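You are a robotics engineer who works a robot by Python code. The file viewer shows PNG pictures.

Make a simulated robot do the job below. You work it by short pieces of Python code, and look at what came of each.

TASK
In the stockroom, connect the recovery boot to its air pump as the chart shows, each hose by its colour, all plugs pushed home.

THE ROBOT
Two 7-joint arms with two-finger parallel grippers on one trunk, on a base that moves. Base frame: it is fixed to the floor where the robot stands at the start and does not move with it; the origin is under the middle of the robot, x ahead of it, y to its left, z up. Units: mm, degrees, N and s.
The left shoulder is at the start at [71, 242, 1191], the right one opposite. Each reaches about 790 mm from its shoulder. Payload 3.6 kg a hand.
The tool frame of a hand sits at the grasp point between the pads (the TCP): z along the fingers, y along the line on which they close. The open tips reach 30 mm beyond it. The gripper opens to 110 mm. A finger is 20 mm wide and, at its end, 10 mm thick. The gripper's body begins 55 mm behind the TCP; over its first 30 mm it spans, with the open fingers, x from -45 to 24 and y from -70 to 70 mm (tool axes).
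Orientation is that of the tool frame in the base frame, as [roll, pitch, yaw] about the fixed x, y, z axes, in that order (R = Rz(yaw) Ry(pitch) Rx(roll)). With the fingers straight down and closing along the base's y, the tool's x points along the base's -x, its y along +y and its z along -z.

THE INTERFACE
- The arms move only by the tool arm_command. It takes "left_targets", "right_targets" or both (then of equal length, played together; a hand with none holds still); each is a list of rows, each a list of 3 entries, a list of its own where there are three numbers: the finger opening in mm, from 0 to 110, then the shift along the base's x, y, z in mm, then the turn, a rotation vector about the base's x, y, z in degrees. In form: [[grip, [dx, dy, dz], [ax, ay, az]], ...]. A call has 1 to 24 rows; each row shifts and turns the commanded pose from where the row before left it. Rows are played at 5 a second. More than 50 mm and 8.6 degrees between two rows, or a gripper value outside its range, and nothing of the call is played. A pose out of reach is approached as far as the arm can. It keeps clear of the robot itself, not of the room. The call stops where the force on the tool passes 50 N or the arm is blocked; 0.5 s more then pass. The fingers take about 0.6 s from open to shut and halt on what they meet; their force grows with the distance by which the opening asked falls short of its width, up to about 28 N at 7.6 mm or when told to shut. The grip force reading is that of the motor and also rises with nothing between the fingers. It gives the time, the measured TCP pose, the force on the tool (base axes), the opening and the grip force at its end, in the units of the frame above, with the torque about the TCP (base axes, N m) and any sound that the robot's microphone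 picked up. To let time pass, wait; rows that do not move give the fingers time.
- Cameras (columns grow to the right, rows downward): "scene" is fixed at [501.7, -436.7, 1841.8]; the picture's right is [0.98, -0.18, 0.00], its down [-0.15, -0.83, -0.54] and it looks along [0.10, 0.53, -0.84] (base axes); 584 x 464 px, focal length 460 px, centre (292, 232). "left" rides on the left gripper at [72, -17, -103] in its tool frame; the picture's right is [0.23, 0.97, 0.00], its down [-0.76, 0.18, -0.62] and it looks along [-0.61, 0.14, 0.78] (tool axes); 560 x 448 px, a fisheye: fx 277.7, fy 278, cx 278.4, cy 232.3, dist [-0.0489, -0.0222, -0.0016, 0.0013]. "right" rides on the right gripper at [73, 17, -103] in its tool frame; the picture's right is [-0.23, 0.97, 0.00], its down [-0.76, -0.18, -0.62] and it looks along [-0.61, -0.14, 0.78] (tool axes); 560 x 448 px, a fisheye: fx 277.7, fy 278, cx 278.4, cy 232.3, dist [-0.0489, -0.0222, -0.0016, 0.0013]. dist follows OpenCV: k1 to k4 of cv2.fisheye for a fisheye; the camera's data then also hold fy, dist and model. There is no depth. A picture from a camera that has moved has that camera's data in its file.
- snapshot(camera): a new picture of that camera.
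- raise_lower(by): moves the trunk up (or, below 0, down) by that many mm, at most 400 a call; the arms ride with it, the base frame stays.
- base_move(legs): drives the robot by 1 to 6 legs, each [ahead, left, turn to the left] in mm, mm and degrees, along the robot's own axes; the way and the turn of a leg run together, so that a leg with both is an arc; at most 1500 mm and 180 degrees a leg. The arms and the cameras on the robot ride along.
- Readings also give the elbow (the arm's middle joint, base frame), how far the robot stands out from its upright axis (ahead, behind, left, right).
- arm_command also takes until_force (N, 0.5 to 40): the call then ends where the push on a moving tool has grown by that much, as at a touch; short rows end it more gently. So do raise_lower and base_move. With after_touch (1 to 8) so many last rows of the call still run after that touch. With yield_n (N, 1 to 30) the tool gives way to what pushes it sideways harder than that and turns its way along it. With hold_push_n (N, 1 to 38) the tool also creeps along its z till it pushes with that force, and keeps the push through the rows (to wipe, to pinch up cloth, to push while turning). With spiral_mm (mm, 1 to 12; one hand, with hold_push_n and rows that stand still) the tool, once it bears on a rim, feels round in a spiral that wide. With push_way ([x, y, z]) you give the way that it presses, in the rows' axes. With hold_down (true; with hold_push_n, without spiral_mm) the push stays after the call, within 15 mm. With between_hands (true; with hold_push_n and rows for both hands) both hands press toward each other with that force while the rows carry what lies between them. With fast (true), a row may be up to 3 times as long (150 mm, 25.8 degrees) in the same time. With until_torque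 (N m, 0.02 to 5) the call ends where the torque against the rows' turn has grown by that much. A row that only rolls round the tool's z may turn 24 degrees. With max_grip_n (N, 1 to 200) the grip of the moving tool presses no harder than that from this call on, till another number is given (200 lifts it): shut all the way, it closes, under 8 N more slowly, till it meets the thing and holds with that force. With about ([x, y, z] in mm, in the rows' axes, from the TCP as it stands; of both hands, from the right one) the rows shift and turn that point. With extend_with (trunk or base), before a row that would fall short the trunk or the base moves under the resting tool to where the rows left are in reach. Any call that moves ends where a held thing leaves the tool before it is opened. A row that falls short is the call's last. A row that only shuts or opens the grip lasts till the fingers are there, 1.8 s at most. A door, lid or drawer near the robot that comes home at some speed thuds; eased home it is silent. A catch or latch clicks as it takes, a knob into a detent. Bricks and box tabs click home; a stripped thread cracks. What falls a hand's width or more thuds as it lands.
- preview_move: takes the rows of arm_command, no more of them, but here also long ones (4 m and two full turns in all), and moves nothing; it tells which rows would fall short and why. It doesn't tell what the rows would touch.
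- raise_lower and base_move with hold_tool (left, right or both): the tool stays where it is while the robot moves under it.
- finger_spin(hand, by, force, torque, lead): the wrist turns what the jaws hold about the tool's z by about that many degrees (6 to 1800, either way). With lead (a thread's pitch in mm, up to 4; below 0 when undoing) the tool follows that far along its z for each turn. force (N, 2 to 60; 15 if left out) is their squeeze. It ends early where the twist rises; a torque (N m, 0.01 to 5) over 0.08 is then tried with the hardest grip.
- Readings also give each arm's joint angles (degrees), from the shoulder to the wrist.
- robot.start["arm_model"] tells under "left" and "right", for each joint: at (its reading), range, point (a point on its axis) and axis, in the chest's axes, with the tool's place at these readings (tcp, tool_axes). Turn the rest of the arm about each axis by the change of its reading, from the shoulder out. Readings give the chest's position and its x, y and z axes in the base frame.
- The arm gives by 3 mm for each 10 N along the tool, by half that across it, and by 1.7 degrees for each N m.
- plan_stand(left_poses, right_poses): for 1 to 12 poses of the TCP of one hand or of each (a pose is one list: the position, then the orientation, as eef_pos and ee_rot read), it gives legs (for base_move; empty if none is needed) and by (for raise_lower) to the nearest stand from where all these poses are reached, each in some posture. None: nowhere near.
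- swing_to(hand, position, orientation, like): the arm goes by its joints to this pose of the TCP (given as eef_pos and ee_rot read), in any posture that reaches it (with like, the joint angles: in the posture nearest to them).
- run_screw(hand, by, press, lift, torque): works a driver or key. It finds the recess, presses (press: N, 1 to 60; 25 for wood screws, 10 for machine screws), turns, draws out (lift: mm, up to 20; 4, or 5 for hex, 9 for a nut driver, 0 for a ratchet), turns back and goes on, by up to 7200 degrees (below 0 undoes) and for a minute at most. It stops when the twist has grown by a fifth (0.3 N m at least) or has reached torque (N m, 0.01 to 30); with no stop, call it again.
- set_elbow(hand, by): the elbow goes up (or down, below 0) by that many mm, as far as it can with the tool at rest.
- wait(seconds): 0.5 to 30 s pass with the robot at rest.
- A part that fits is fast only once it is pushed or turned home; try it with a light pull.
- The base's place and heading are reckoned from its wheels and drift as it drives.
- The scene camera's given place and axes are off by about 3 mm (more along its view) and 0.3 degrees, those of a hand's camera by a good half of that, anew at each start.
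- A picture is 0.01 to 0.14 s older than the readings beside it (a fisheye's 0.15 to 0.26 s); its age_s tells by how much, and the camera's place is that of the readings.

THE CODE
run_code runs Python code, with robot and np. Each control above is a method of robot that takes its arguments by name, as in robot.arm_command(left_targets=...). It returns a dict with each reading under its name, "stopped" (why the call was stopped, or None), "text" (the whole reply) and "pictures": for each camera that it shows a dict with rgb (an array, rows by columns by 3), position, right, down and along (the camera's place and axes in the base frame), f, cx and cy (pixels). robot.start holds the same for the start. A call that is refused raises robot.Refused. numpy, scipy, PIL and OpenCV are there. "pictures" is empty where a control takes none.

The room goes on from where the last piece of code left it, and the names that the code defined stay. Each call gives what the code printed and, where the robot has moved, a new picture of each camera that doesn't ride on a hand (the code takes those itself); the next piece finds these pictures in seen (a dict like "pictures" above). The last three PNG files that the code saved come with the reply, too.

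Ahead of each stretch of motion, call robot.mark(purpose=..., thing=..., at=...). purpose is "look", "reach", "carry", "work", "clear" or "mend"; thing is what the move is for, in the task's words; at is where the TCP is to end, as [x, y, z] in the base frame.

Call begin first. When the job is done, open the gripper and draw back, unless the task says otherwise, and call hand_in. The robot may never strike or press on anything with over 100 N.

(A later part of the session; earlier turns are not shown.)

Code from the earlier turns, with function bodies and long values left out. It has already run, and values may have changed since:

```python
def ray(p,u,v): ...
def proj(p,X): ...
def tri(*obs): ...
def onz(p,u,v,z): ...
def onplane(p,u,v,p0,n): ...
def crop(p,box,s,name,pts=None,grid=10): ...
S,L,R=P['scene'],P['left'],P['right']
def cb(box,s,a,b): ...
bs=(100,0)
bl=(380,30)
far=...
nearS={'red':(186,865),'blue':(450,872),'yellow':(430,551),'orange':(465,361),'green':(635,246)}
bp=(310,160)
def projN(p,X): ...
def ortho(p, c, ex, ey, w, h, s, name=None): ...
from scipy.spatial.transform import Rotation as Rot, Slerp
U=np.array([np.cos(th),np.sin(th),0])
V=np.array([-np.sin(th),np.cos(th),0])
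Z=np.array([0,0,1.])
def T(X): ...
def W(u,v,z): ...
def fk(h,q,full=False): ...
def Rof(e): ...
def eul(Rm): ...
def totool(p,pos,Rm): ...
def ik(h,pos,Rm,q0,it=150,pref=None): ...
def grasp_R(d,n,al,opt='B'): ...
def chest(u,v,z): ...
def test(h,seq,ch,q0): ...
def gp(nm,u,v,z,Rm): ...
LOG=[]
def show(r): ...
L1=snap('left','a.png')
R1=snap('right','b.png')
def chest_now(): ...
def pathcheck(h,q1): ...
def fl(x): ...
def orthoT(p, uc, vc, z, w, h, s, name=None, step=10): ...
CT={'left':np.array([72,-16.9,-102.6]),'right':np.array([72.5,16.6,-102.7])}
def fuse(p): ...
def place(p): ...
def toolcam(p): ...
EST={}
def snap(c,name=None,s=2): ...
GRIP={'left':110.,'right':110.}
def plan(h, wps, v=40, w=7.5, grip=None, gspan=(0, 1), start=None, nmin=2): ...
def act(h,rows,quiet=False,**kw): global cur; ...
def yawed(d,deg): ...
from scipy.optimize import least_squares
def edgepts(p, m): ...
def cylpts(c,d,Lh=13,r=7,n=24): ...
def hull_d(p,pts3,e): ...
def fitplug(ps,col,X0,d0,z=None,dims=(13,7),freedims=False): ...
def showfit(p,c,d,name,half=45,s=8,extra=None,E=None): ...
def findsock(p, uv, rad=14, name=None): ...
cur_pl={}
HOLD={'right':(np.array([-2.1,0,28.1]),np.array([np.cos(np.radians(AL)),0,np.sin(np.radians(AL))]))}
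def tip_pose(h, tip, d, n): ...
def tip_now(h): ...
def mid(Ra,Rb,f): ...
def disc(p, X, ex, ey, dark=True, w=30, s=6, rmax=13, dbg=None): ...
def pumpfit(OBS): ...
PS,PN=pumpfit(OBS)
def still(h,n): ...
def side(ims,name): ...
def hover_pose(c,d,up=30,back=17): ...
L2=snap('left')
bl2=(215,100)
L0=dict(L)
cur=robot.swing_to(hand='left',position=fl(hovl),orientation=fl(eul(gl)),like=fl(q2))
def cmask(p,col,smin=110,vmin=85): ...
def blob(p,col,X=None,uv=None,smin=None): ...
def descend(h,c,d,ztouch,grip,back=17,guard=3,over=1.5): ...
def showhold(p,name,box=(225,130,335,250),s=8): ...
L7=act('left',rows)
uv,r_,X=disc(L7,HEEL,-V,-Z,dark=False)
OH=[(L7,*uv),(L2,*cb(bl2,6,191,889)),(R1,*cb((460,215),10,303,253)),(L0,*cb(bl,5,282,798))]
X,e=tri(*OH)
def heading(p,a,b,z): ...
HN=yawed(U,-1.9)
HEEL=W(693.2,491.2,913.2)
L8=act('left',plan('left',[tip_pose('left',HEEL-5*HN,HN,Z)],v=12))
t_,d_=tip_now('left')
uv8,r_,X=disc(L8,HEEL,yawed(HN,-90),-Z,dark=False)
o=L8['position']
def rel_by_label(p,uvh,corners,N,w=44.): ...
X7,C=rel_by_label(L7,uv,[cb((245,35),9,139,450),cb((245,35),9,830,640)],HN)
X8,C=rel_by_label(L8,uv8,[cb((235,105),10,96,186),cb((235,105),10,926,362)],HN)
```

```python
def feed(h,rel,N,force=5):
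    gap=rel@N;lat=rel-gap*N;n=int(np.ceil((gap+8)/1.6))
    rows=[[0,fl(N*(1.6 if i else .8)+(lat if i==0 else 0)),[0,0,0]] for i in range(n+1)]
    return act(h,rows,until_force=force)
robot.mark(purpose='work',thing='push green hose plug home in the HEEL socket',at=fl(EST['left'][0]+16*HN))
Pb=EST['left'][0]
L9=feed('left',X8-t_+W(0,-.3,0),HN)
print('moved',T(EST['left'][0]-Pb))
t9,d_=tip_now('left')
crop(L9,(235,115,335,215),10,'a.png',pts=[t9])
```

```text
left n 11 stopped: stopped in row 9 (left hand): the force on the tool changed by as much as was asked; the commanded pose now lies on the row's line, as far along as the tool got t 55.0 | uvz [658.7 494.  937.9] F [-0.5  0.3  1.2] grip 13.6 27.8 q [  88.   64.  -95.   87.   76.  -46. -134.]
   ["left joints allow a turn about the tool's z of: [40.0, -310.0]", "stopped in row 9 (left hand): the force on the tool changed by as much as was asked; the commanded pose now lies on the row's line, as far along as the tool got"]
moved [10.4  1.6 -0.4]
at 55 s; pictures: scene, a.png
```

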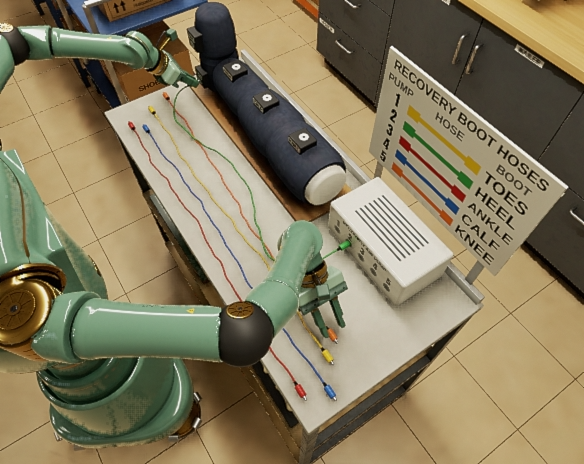

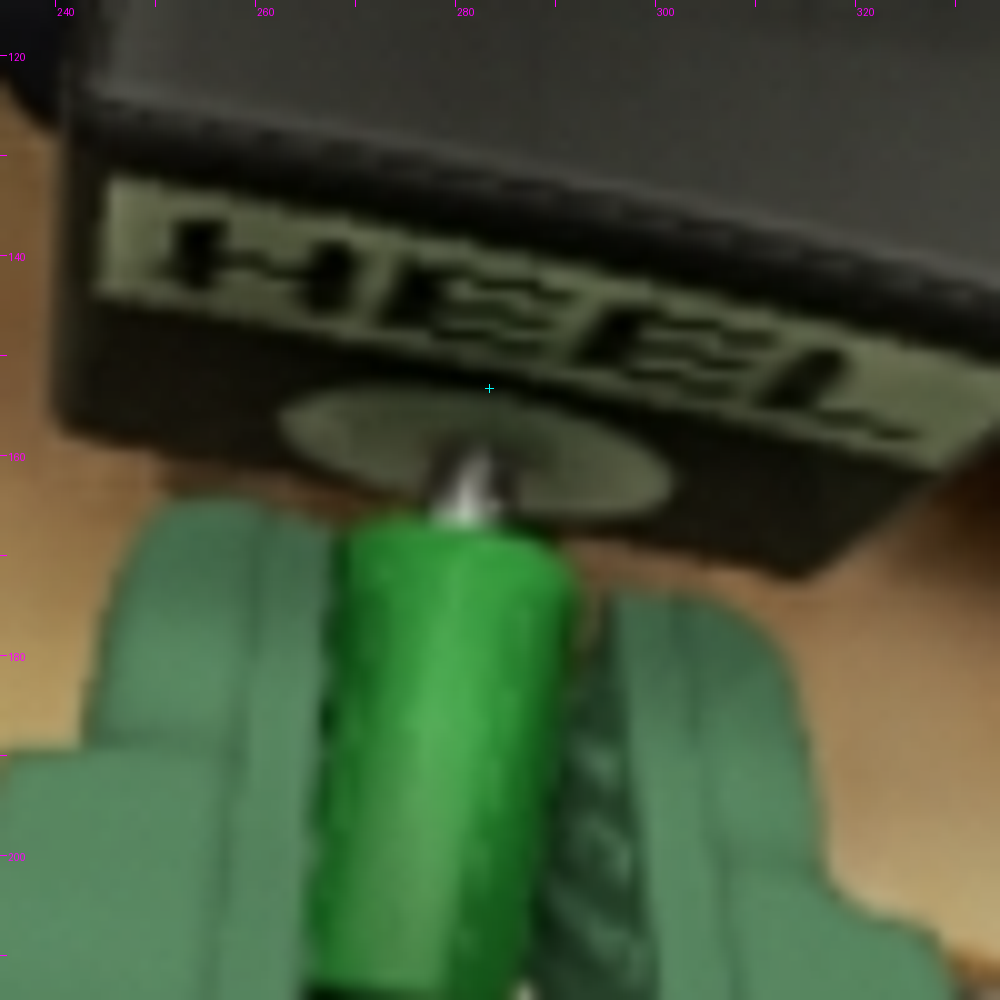

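```python
def push(h,N,force=18,n=11):
    Pb=EST[h][0];p=act(h,[[0,fl(N*1.5),[0,0,0]] for i in range(n)],until_force=force);print('moved',T(EST[h][0]-Pb));return p
L10=push('left',HN)
crop(L10,(235,125,335,225),10,'a.png',pts=[tip_now('left')[0]])
```

```text
left n 11 stopped: stopped in row 11 (left hand): the force on the tool changed by as much as was asked; the commanded pose now lies on the row's line, as far along as the tool got t 57.9 | uvz [664.7 494.4 937.4] F [-5.   1.5  4.5] grip 13.6 27.8 q [  88.   62.  -95.   85.   77.  -47. -134.]
   ["left joints allow a turn about the tool's z of: [40.0, -310.0]", 'heard: snap', "stopped in row 11 (left hand): the force on the tool changed by as much as was asked; the commanded pose now lies on the row's line, as far along as the tool got"]
moved [ 6.   0.4 -0.5]
at 58 s; pictures: scene, a.png
```

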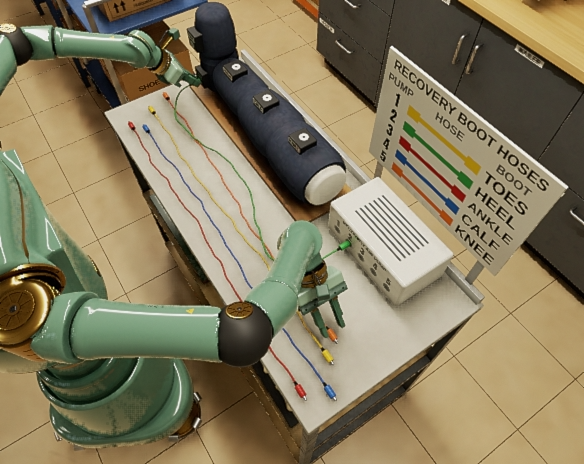

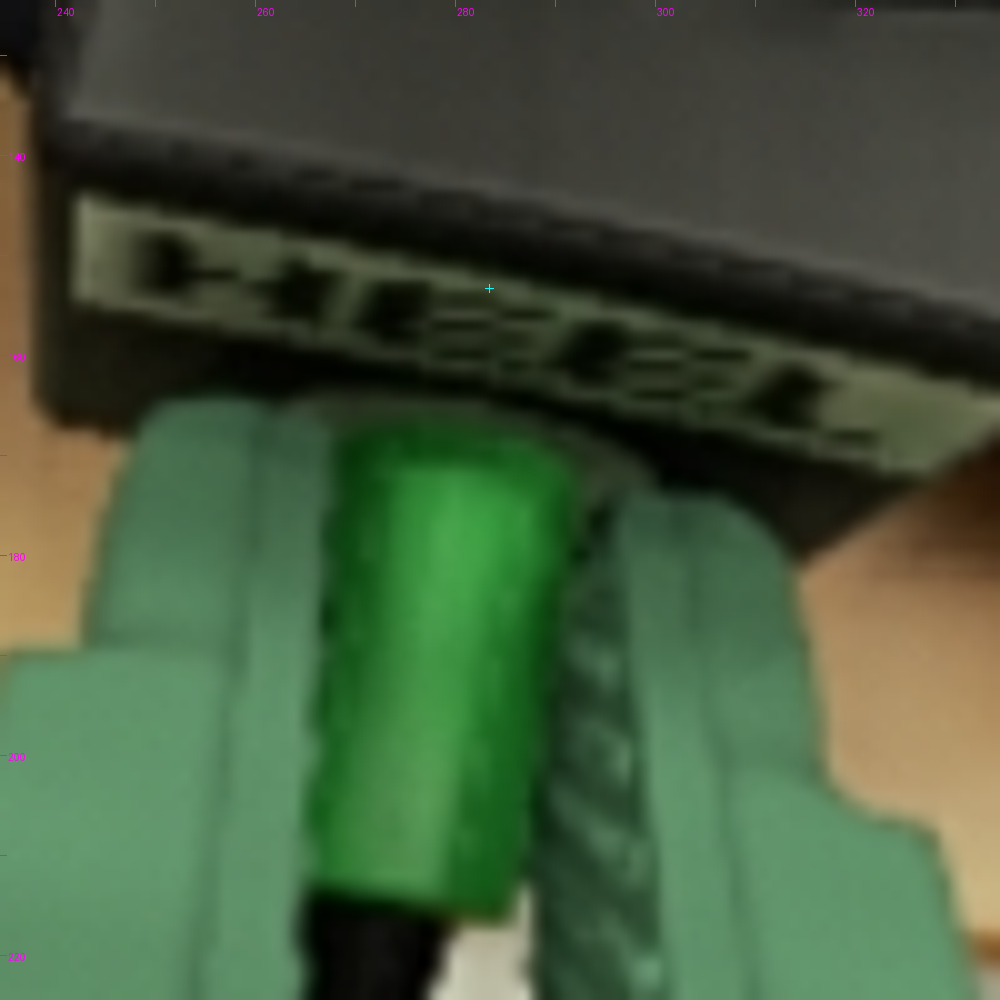

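```python
def tug(h,N,what):
    robot.mark(purpose='work',thing='light pull on '+what,at=fl(EST[h][0]))
    f0=max(0,-np.array(cur[h+'_force'])@N);Pb=EST[h][0];before=[p for p in LOG if p['cam']==h][-1]
    p=act(h,[[0,fl(-N*1.1),[0,0,0]] for i in range(int(np.ceil(4+f0*.6)))],until_force=float(min(f0,6)+3.5));print('moved',T(EST[h][0]-Pb))
    side([crop(before,(230,125,335,230),6,None),crop(p,(230,125,335,230),6,None)],'a.png');return p
L11=tug('left',HN,'green hose plug in the HEEL socket')
```

```text
left n 8 stopped: stopped in row 7 (left hand): the force on the tool changed by as much as was asked; the commanded pose now lies on the row's line, as far along as the tool got t 59.8 | uvz [664.2 494.1 937.1] F [3.6 0.8 0.5] grip 13.6 27.8 q [  88.   63.  -94.   86.   75.  -46. -133.]
   ["left joints allow a turn about the tool's z of: [40.0, -310.0]", "stopped in row 7 (left hand): the force on the tool changed by as much as was asked; the commanded pose now lies on the row's line, as far along as the tool got"]
moved [-0.5 -0.3 -0.3]
at 60 s; pictures: scene, a.png
```

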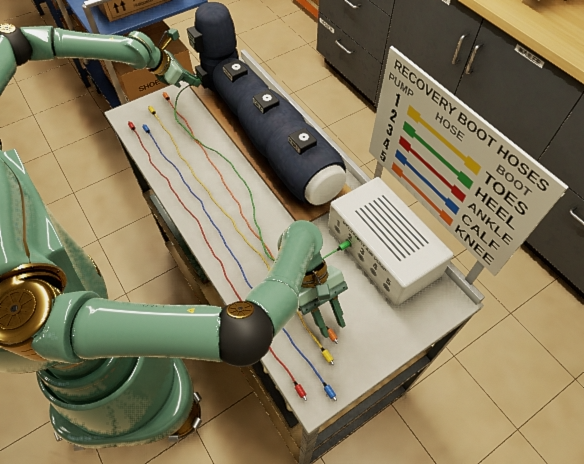

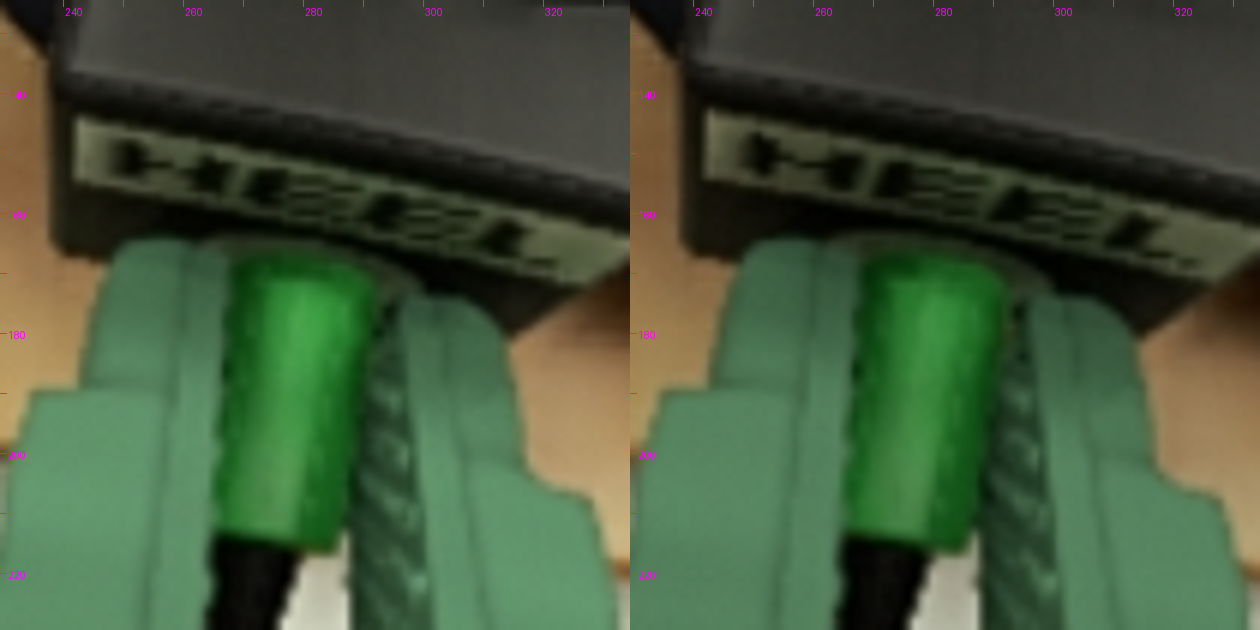

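```python
ZT=850.7;ZP=ZT+7
def gpose(c,d,al,up=0):
    a=np.radians(al);back=10*np.cos(a)+30*np.sin(a)+3-12.5
    return (np.array([c[0],c[1],ZT])-back*d+(10*np.sin(a)+30*np.cos(a)+.7+up)*Z,grasp_R(d,Z,al,'A'))
p0,R0=EST['left'];hp=gpose(cur_pl['forange'],yawed(V,-3),30,60)
robot.mark(purpose='clear',thing='green hose plug in the HEEL socket',at=fl(hp[0]))
GRIP['left']=32.
rows=[[32,fl(HN*.8),[0,0,0]]]+plan('left',[(p0+W(-14,0,30),R0),(W(615,520,972),mid(R0,hp[1],.55)),hp],v=35)
L12=act('left',rows)
crop(L12,(0,0,560,448),2,'a.png',grid=20)
Sx=snap('scene');crop(Sx,(100,30,280,190),6,'b.png')
```

```text
left n 15 stopped: None t 63.5 | uvz [594.2 542.8 941.2] F [-0.5  0.3  0.3] grip 31.7 0.0 q [  94.   52.  -99.   77.   98. -109.  -30.]
   ["left joints allow a turn about the tool's z of: [140.0, -200.0]"]
at 63 s; pictures: scene, a.png, b.png
```

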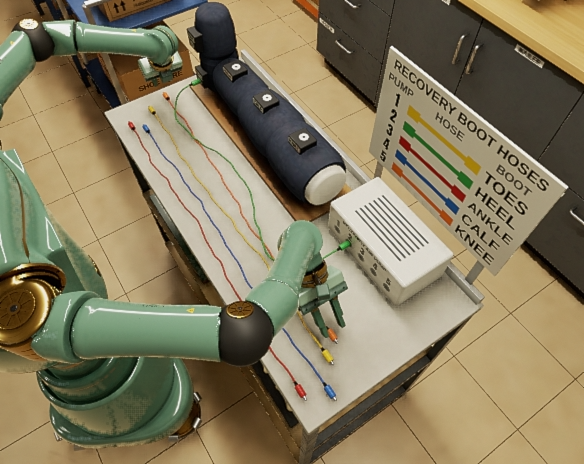

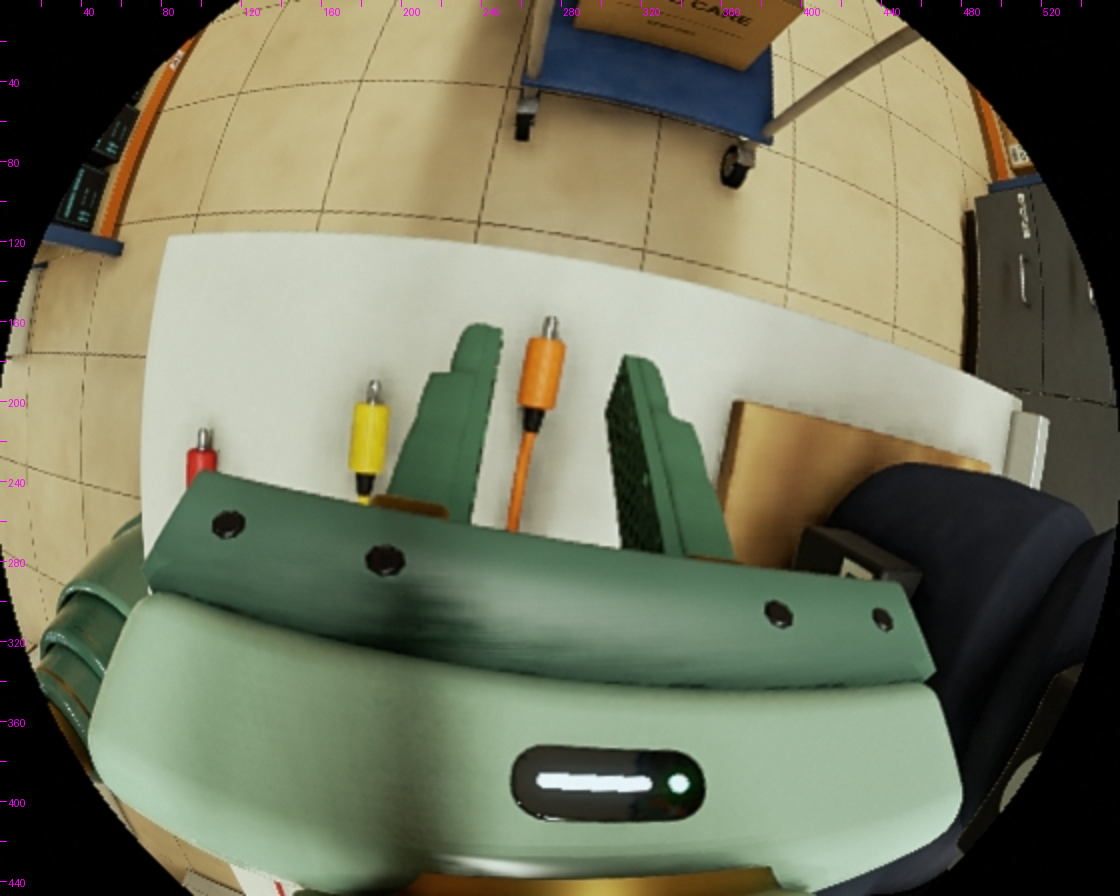

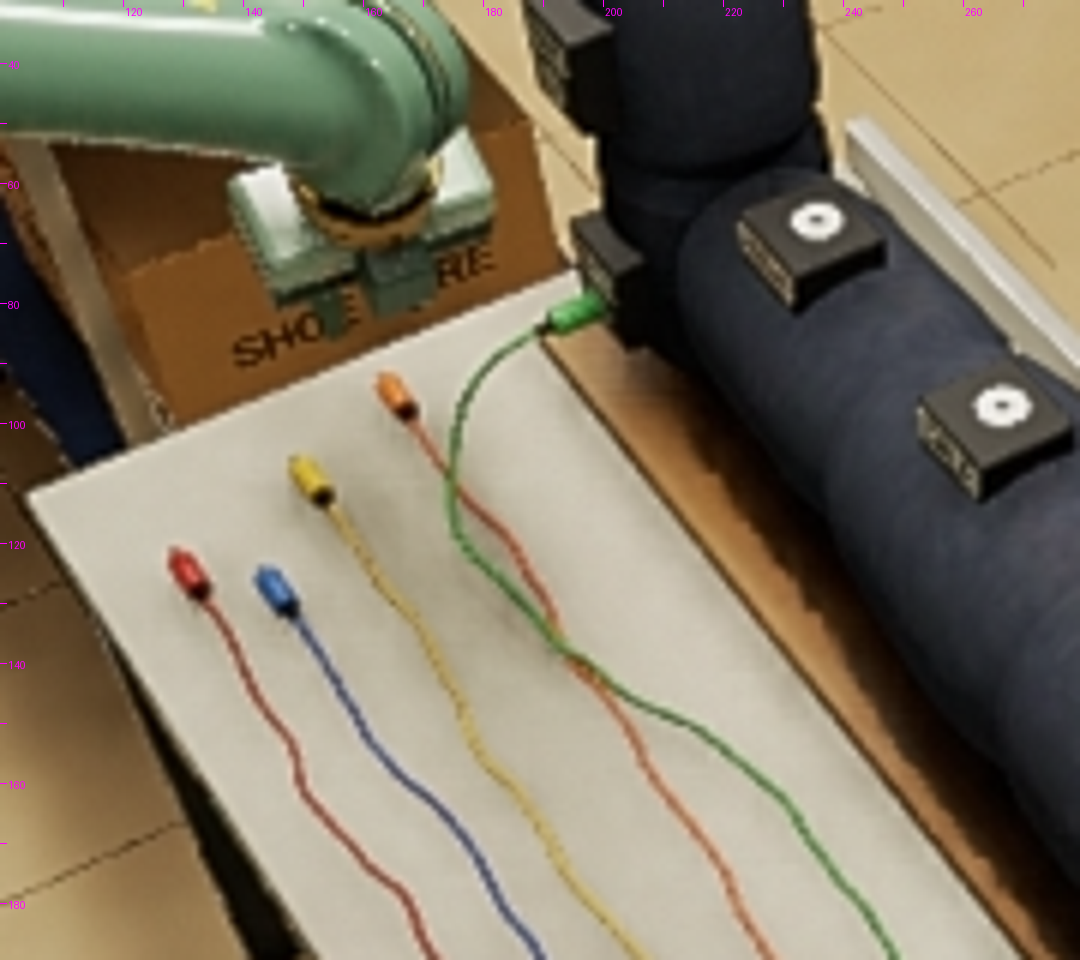

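```python
DIM=(12.5,7)
def locate(h,col,X0,d0,show=None):
    p=snap(h);c,d,yw,dm,rms=fitplug([p],col,X0,d0,z=ZP,dims=DIM);print(col,T(c),'yaw',round(yw,1),'rms',round(rms,2))
    if show: showfit(p,c,d,show,half=60,s=6)
    return c,d,rms
def grab(h,c,d,al,grip):
    tg,g=gpose(c,d,al);p0,R0=EST[h]
    dxy=(tg-p0)*[1,1,0];dr=np.degrees(Rot.from_matrix(g@R0.T).as_rotvec());D=p0[2]-tg[2]
    n=max(2,int(np.ceil((D-5)/5)));dz=[(D-5)/n]*n+[3,2];k=max(2,n//2)
    p=act(h,[[grip,fl(dxy/k*(i<k)-Z*a),fl(dr/k*(i<k))] for i,a in enumerate(dz)],until_force=4)
    return p
def close(h,col,c,d,al,lift=0.):
    p=[q for q in LOG if q['cam']==h][-1]
    c,d,yw,dm,rms=fitplug([p],col,c,d,z=ZP,dims=DIM);a=np.radians(al);dt=np.array([np.cos(a),0,np.sin(a)]);nt=np.array([dt[2],0,-dt[0]])
    ct=p['R'].T@(c-p['P']);print('in tool: along %.1f side %.1f up %.1f yaw %.1f rms %.2f'%(ct@dt,ct[1],ct@nt,yw,rms))
    assert abs(ct[1])<3.5 and rms<1.3
    HOLD[h]=((ct@dt)*dt+(ct@nt-lift)*nt,dt)
    p=act(h,[[min(GRIP[h],20),[0,0,lift],[0,0,0]],[0,[0,0,0],[0,0,0]]]);showhold(p,'a.png');return p
c,d,rms=locate('right','orange',cur_pl['orange'],-V,'b.png')
assert rms<1 and np.linalg.norm(c-cur_pl['orange'])<5
robot.mark(purpose='reach',thing='orange hose, pump-end plug',at=fl(gpose(c,d,40)[0]))
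p=grab('right',c,d,40,32)
p=close('right','orange',c,d,40,lift=.6 if cur['stopped'] else 0.)
```

```text
orange [ 558.2 -357.6  857.7] yaw -1.7 rms 1.38
Traceback (most recent call last):
  File "code48", line 21, in <module>
    assert rms<1 and np.linalg.norm(c-cur_pl['orange'])<5
           ^^^^^^^^^^^^^^^^^^^^^^^^^^^^^^^^^^^^^^^^^^^^^^
AssertionError
at 63 s; pictures: b.png
```

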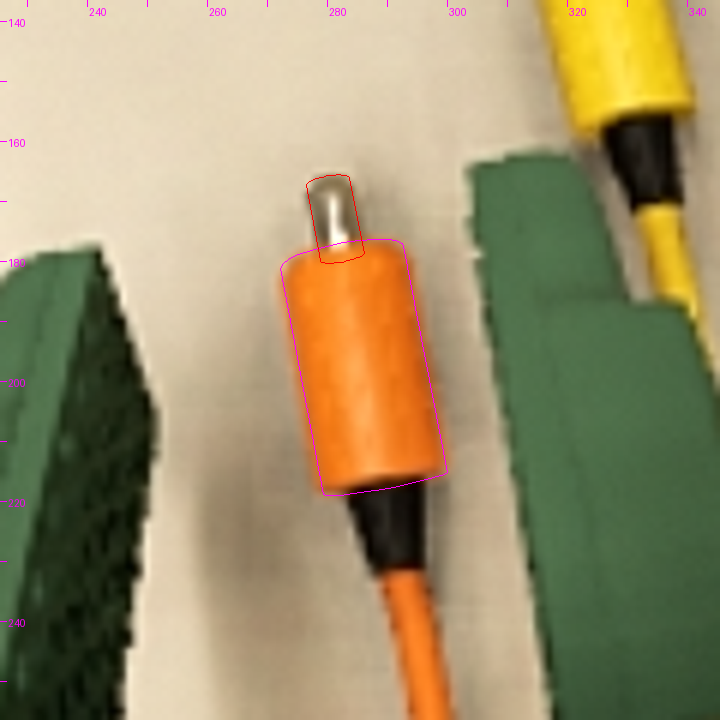

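```python
def close(h,col,c,d,al,lift=0.):
    p=[q for q in LOG if q['cam']==h][-1]
    c,d,yw,dm,rms=fitplug([p],col,c,d,z=ZP,dims=DIM);a=np.radians(al);dt=np.array([np.cos(a),0,np.sin(a)]);nt=np.array([dt[2],0,-dt[0]])
    ct=p['R'].T@(c-p['P']);print('in tool: along %.1f side %.1f up %.1f yaw %.1f rms %.2f'%(ct@dt,ct[1],ct@nt,yw,rms))
    showfit(p,c,d,'b.png',half=60,s=6)
    assert abs(ct[1])<3.5 and rms<2.2
    HOLD[h]=((ct@dt)*dt+(ct@nt-lift)*nt,dt)
    p=act(h,[[min(GRIP[h],20),[0,0,lift],[0,0,0]],[0,[0,0,0],[0,0,0]]]);showhold(p,'a.png');return p
robot.mark(purpose='reach',thing='orange hose, pump-end plug',at=fl(gpose(c,d,40)[0]))
p=grab('right',c,d,40,32)
p=close('right','orange',c,d,40,lift=.6 if cur['stopped'] else 0.)
```

```text
right n 8 stopped: None t 65.4 | uvz [ 558.8 -340.8  879.9] F [-0.   0.4 -0.1] grip 31.8 0.0 q [ 100.   42. -123.   85. -148.  106.  108.]
   ["right joints allow a turn about the tool's z of: [70.0, -290.0]"]
in tool: along 16.4 side 0.6 up -22.1 yaw 0.4 rms 1.24
right n 2 stopped: None t 66.2 | uvz [ 558.6 -341.   879.8] F [-0.1 -0.7  0.5] grip 13.5 28.4 q [ 100.   42. -123.   85. -148.  106.  108.]
   ["right joints allow a turn about the tool's z of: [70.0, -290.0]"]
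at 66 s; pictures: scene, b.png, a.png
```

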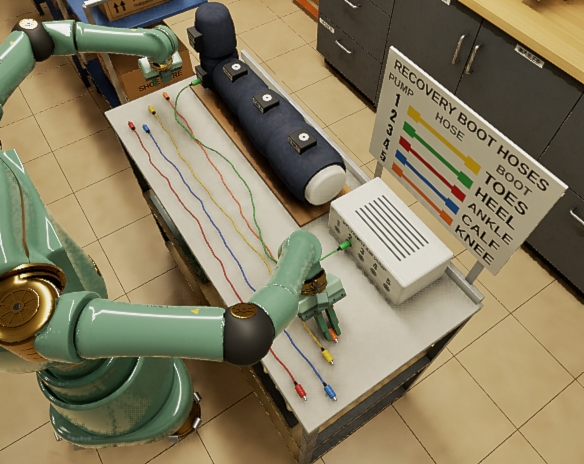

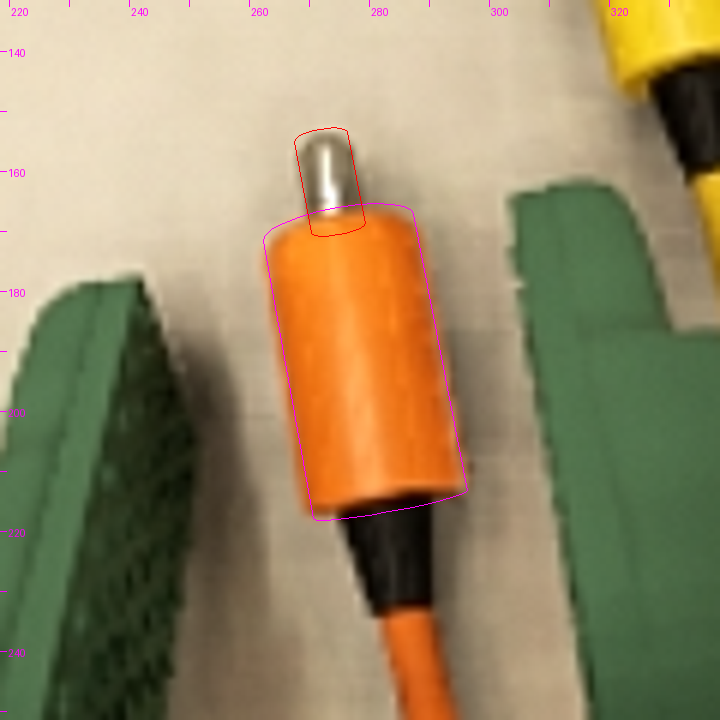

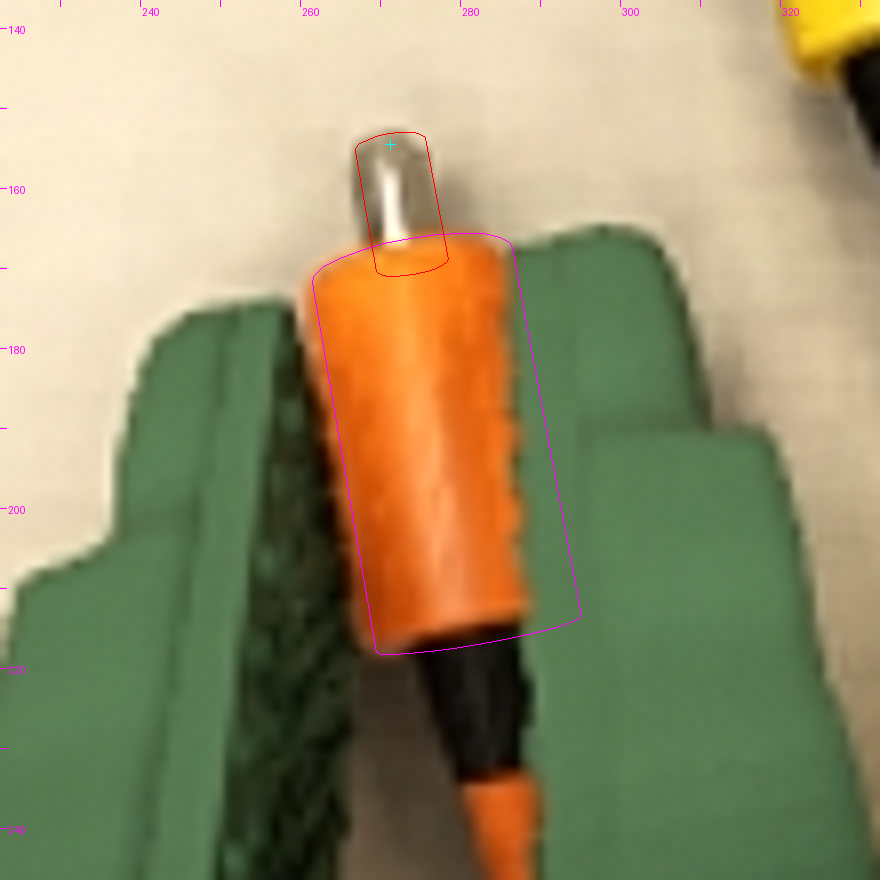

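```python
def fixup(h,al):
    a=np.radians(al);ct,dt=HOLD[h];nt=np.array([dt[2],0,-dt[0]]);nom=-(10*np.sin(a)+30*np.cos(a)-7+.6)
    HOLD[h]=((ct@dt)*dt+min((ct@nt+nom)/2,nom+.3)*nt,dt)
fixup('right',40)
c,d,rms=locate('left','orange',cur_pl['forange'],V,'c.png')
assert rms<1.8 and np.linalg.norm(c-cur_pl['forange'])<6
robot.mark(purpose='reach',thing='orange hose, boot-end plug',at=fl(gpose(c,d,30)[0]))
tg,g=gpose(c,d,30,20)
p=act('left',plan('left',[(tg,g)],v=20))
c,d,rms=locate('left','orange',c,V,'c.png')
Sx=snap('scene');crop(Sx,(130,50,230,130),10,'b.png')
```

```text
orange [596.2 558.4 857.7] yaw -2.8 rms 0.8
left n 3 stopped: None t 67.3 | uvz [595.1 543.2 901.3] F [-0.1  0.3  0. ] grip 31.7 0.0 q [  89.   50.  -99.   74.   93. -104.  -30.]
   ["left joints allow a turn about the tool's z of: [140.0, -200.0]"]
orange [595.7 557.7 857.7] yaw -2.4 rms 1.07
at 67 s; pictures: scene, c.png, b.png
```

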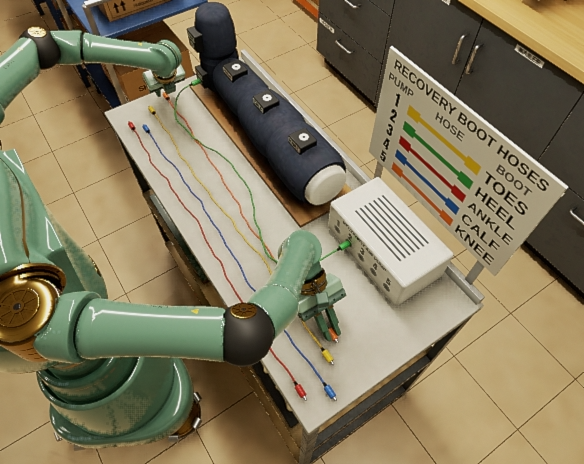

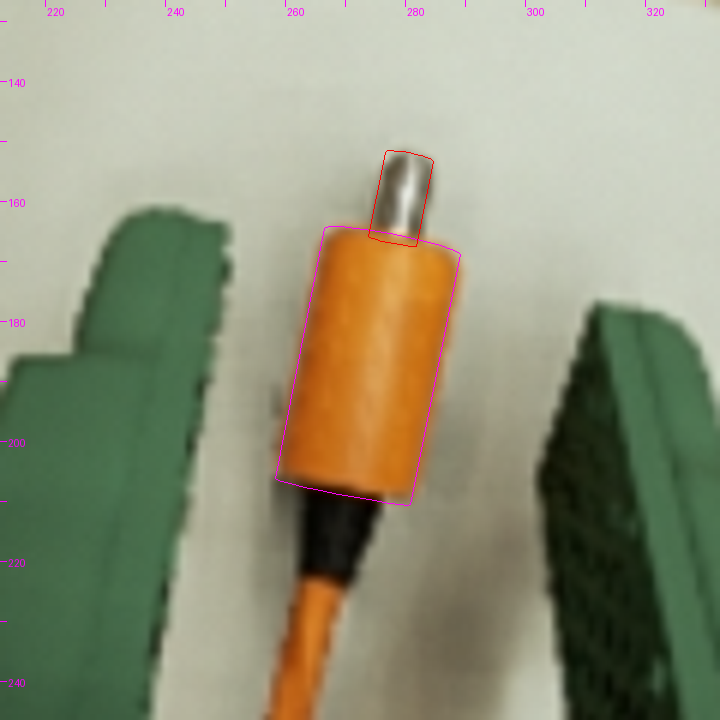

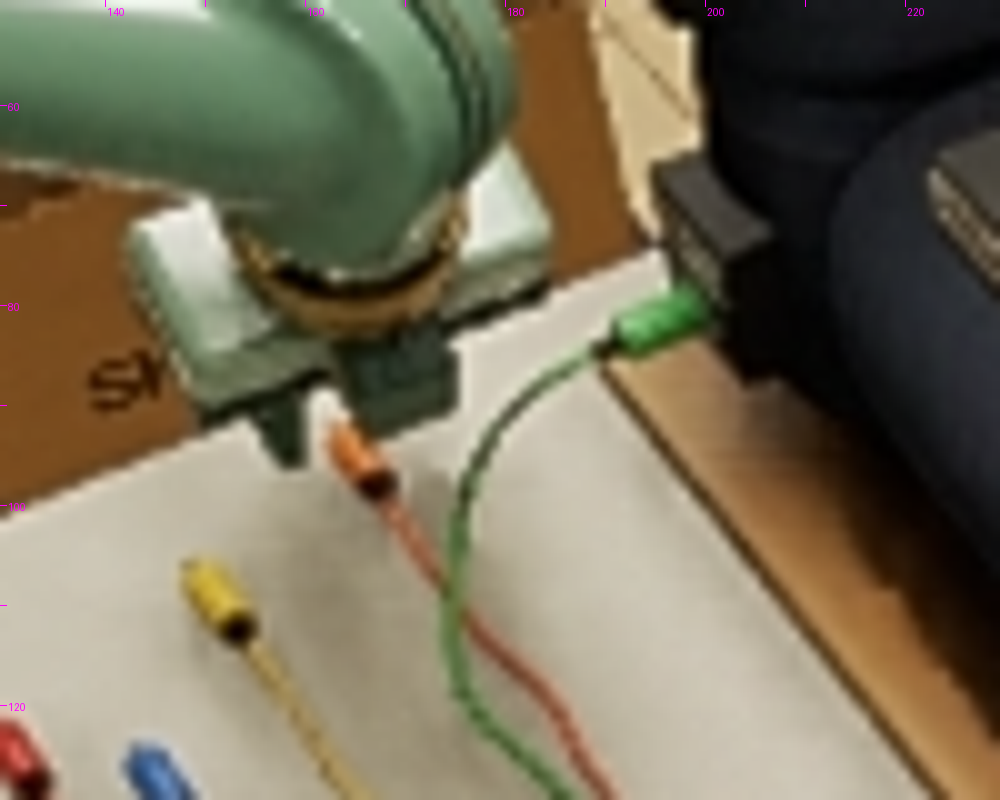

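```python
p=grab('left',c,d,30,32)
p=close('left','orange',c,d,30,lift=.6 if cur['stopped'] else 0.);fixup('left',30)
# refit the scene camera to points measured by the hands
pairs=[(cur_pl[k],cb((280,295),9,*nearS[k])) for k in('orange','yellow','blue','red')]+[(W(610.9,-358.3,ZP),cb((280,295),9,*nearS['green']))]
pairs+=[(W(595.5,557.8,ZP),cb(bs,5,*far['orange'][0])),(W(531.5,524.5,ZP),cb(bs,5,*far['yellow'][0])),(W(484,461.5,ZP),cb(bs,5,*far['blue'][0])),(W(453,497,ZP),cb(bs,5,*far['red'][0]))]
pairs+=[(PS[i+1]+Z*.5,cb(bp,7,*q_)) for i,q_ in enumerate([(191,485),(272,581),(356,680),(443,783),(535,891)])]
def adj(p,x):
    q=dict(p);r=Rot.from_rotvec(np.radians(x[3:]));q['position']=S['position']+x[:3]
    for k in('right','down','along'):q[k]=r.apply(S[k])
    return q
s=least_squares(lambda x:np.r_[np.concatenate([proj(adj(S,x),X)-uv for X,uv in pairs])/.4,x[:3]/6,x[3:]/.5],np.zeros(6));SX=s.x;print(SX,np.abs(s.fun[:-6]*.4).max())
SC=adj(S,SX)
crop(L2,(20,235,70,285),14,'c.png')
```

```text
left n 5 stopped: None t 68.6 | uvz [595.6 544.  883.3] F [ 0.1 -0.5  0.7] grip 31.7 0.0 q [  87.   49.  -99.   72.   91. -101.  -31.]
   ["left joints allow a turn about the tool's z of: [140.0, -200.0]"]
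in tool: along 14.1 side 0.3 up -25.6 yaw -0.3 rms 1.01
left n 2 stopped: None t 69.6 | uvz [595.5 543.6 882.8] F [-0.7  1.4  1.2] grip 13.3 28.1 q [  87.   49.  -99.   72.   91. -101.  -31.]
   ["left joints allow a turn about the tool's z of: [140.0, -200.0]"]
[-3.3 -2.7  6.6 -0.2 -0.1 -0.5] 0.8254750750431299
at 70 s; pictures: scene, b.png, a.png, c.png
```

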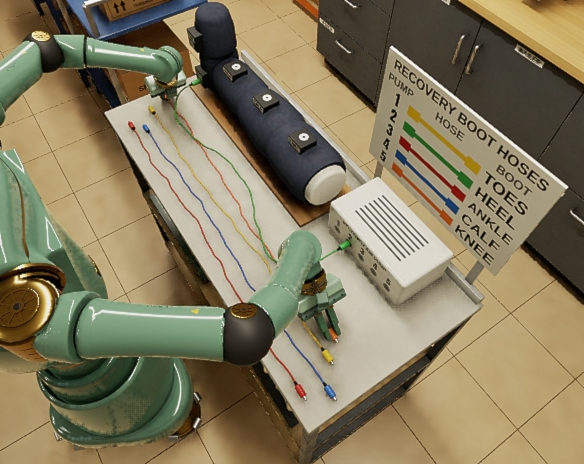

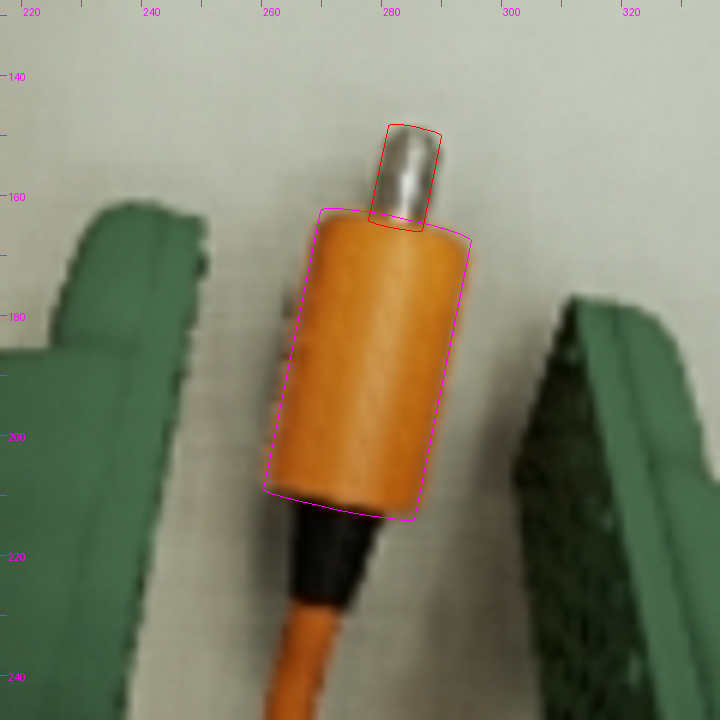

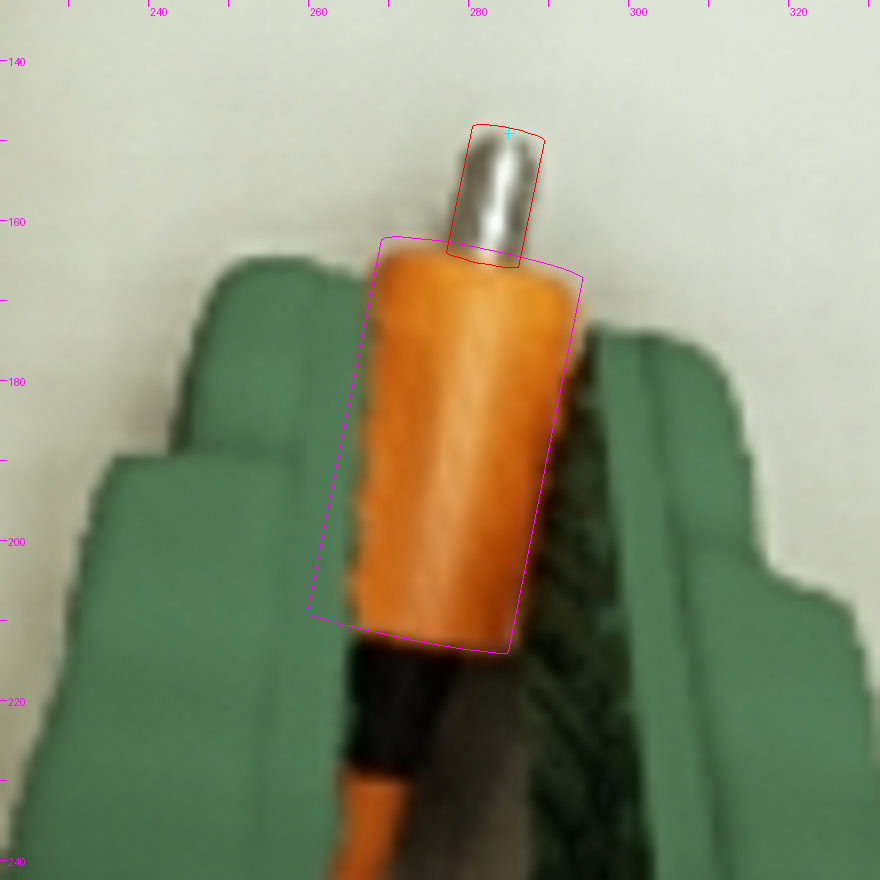

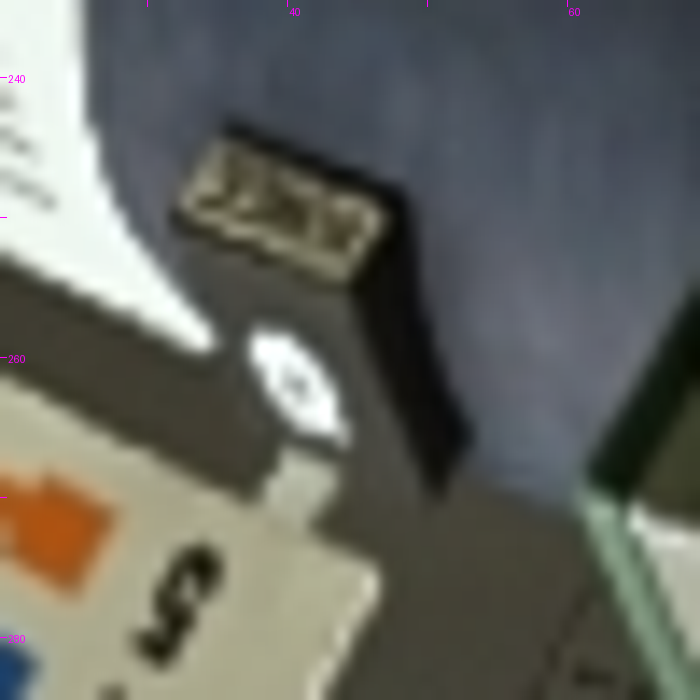

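```python
ok=(SC,*cb(bs,5,1019,685))
KNEE,e=tri(ok,(L2,*cb((20,235),14,297,385)));print('knee',T(KNEE),e)
print(T(tri(ok,(L1,*cb((20,235),14,297,385)))[0]))
BN=yawed(U,-2.0)
CALF=onplane(SC,*cb(bs,5,835,488),KNEE,BN);ANKLE=onplane(SC,*cb(bs,5,680,332),KNEE,BN);print(T(CALF),T(ANKLE))
print('calf tri',T(tri((SC,*cb(bs,5,835,488)),({**R,'position':R['position']+W(1,-3,0)},1080/2-.5,506/2-.5))[0]))
zk=KNEE[2]
print([T(onz(SC,*cb(bs,5,*a),zk)-KNEE) for a in[(941,677),(1004,735),(1085,700),(1025,642)]])
hk=yawed(U,-42)
pre=tip_pose('left',KNEE+32*Z,-Z,-hk);p0,R0=EST['left']
print(T(pre[0]),'cam',T(pre[0]+pre[1]@CT['left']),'wrist',T(pre[0]-190*pre[1][:,2]))
wps=[(p0+W(-12,0,26),R0),(W(520,525,935),mid(R0,pre[1],.05)),(W(500,440,1020),mid(R0,pre[1],.3)),(W(560,250,1105),mid(R0,pre[1],.7)),(W(670,105,1120),mid(R0,pre[1],.95)),pre]
rows=plan('left',wps,v=38);print(len(rows))
for a in wps: print(T(a[0]),'plug dir',T(a[1]@HOLD['left'][1]),'tool z',T(a[1][:,2]),'cam',T(a[0]+a[1]@CT['left']))
print(robot.preview_move(left_targets=rows[:24])['text'] if len(rows)<=24 else robot.preview_move(left_targets=[[0,fl(np.add(a[1],b[1])),fl(np.degrees((Rot.from_rotvec(np.radians(b[2]))*Rot.from_rotvec(np.radians(a[2]))).as_rotvec()))] for a,b in zip(rows[::2],rows[1::2])])['text'])
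```

```text
knee [ 749.9   32.7 1032.9] [1.7, 1.7]
[ 749.9   32.3 1033.9]
[ 756.  206. 1027.] [ 762.   377.2 1010.5]
calf tri [ 753.6  201.1 1030.8]
[array([-26.4,  26.8,   0. ]), array([-22.7, -21.2,   0. ]), array([ 22.4, -24.5,   0. ]), array([20.7, 23.1,  0. ])]
[ 731.3   49.4 1101. ] cam [ 627.2  120.4 1090. ] wrist [ 609.   159.5 1196. ]
21
[583.5 543.6 908.8] plug dir [0. 1. 0.] tool z [ 0.   0.5 -0.9] cam [ 566.8  555.3 1033.7]
[520. 525. 935.] plug dir [ 0.   1.  -0.1] tool z [ 0.   0.4 -0.9] cam [ 498.9  545.3 1058. ]
[ 500.  440. 1020.] plug dir [-0.1  0.9 -0.4] tool z [ 0.1  0.1 -1. ] cam [ 454.3  497.3 1123.1]
[ 560.  250. 1105.] plug dir [-0.1  0.4 -0.9] tool z [ 0.4 -0.4 -0.8] cam [ 475.2  333.8 1147.3]
[ 670.  105. 1120.] plug dir [-0.   0.1 -1. ] tool z [ 0.6 -0.6 -0.6] cam [ 568.2  180.  1117.6]
[ 731.3   49.4 1101. ] plug dir [-0.  0. -1.] tool z [ 0.6 -0.6 -0.5] cam [ 627.2  120.4 1090. ]
every row is in reach
at 70 s; pictures: scene
```

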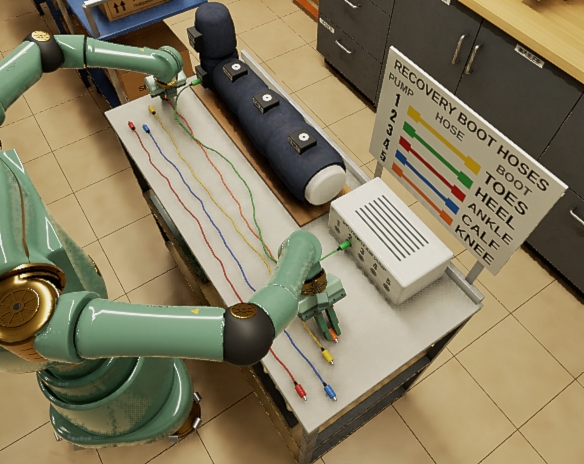

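```python
robot.mark(purpose='carry',thing="orange hose plug to the boot's KNEE socket",at=fl(pre[0]-32*Z))
p=act('left',plan('left',wps[:3],v=35))
Sx=snap('scene');crop(Sx,(90,10,350,280),4,'b.png');showhold(p,'a.png')
```

```text
left n 9 stopped: None t 71.9 | uvz [ 499.7  440.4 1021.3] F [-0.8 -0.1  0.4] grip 13.1 28.0 q [ 104.   69.  -93.  113.  118. -109.    0.]
   ["left joints allow a turn about the tool's z of: [180.0, -180.0]"]
at 72 s; pictures: scene, b.png, a.png
```

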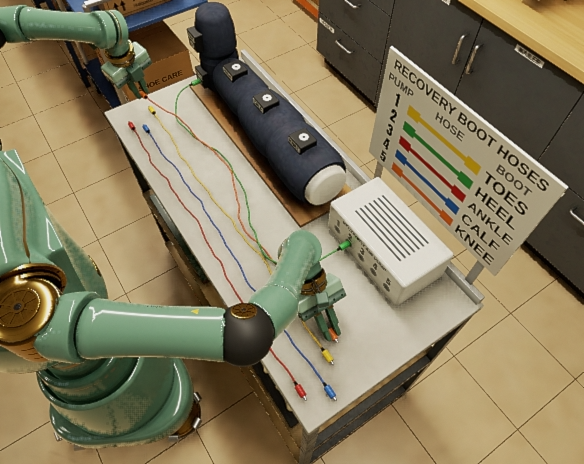

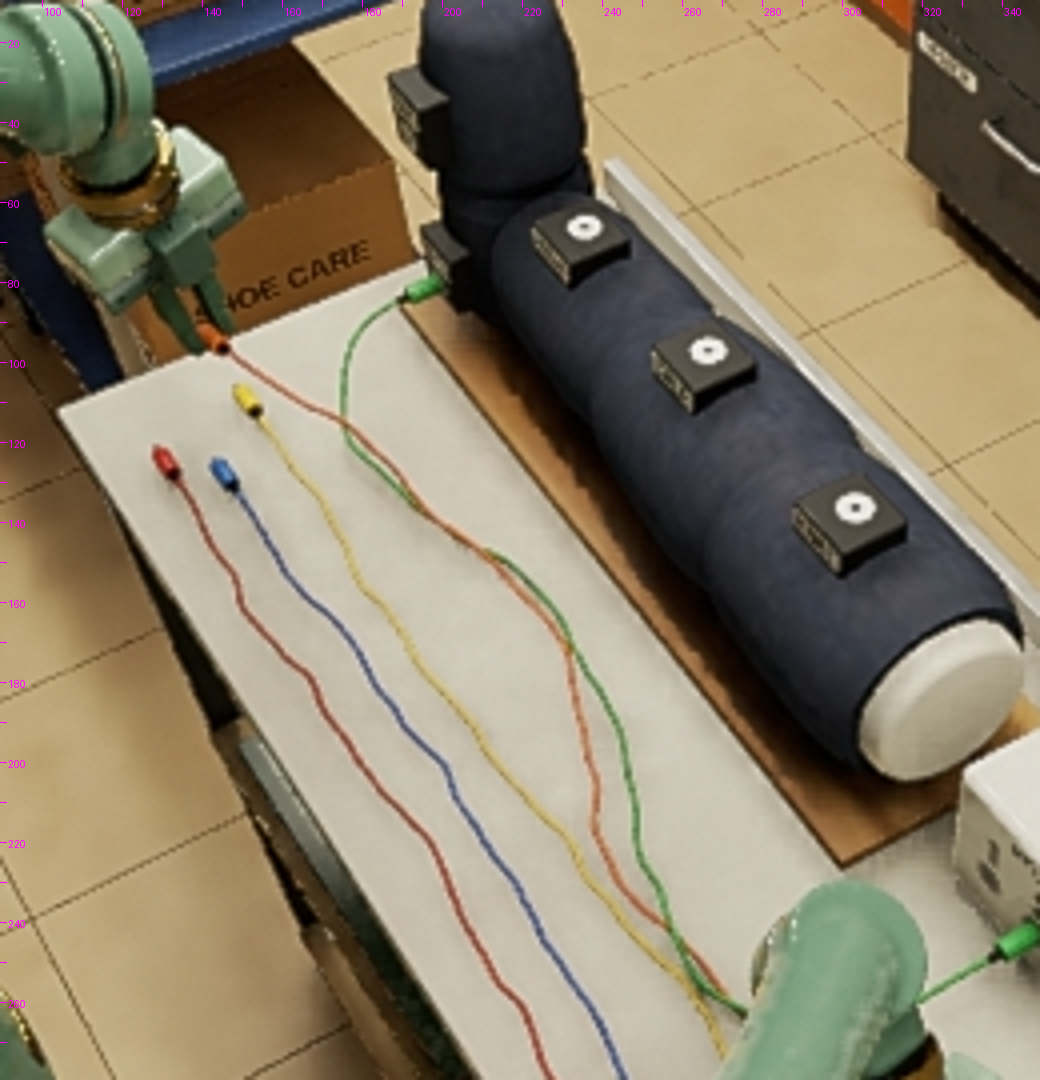

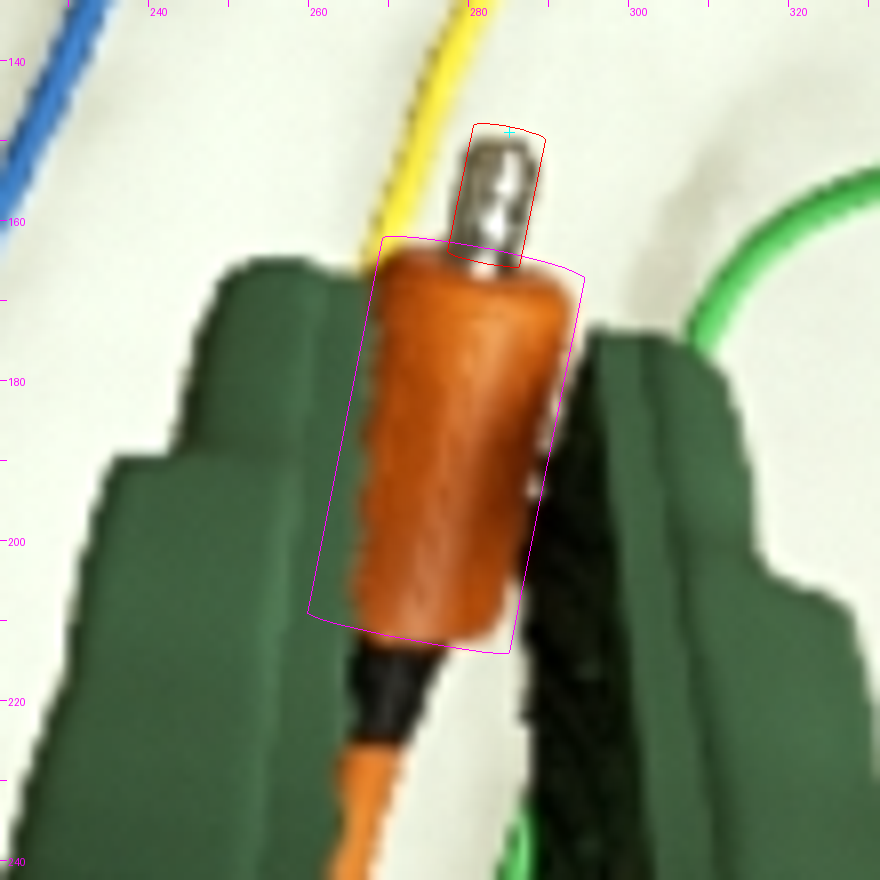

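```python
pL=p;pG=[q for q in LOG if q['cam']=='left'][-2]
side([crop(pG,(245,135,305,255),8,None),crop(pL,(245,135,305,255),8,None)],'a.png')
c_t,d_t=HOLD['left'];Pw,Rw=EST['left']
SCx={**SC,'rgb':Sx['rgb']}
crop(SCx,(120,70,170,115),20,'b.png',pts=[Pw+Rw@(c_t+s_*d_t) for s_ in(22,12.5,-12.5,-22.5)]+[Pw+Rw@np.array([x_,y_,30]) for x_ in(-10,10) for y_ in(-17,17)])
crop(pL,(0,0,560,448),2,'c.png',grid=20)
print(cur['left_wrist_torque'],cur['left_force'])
```

```text
[0.0, 0.0, -0.01] [-0.7, -0.4, 0.4]
at 72 s; pictures: a.png, b.png, c.png
```

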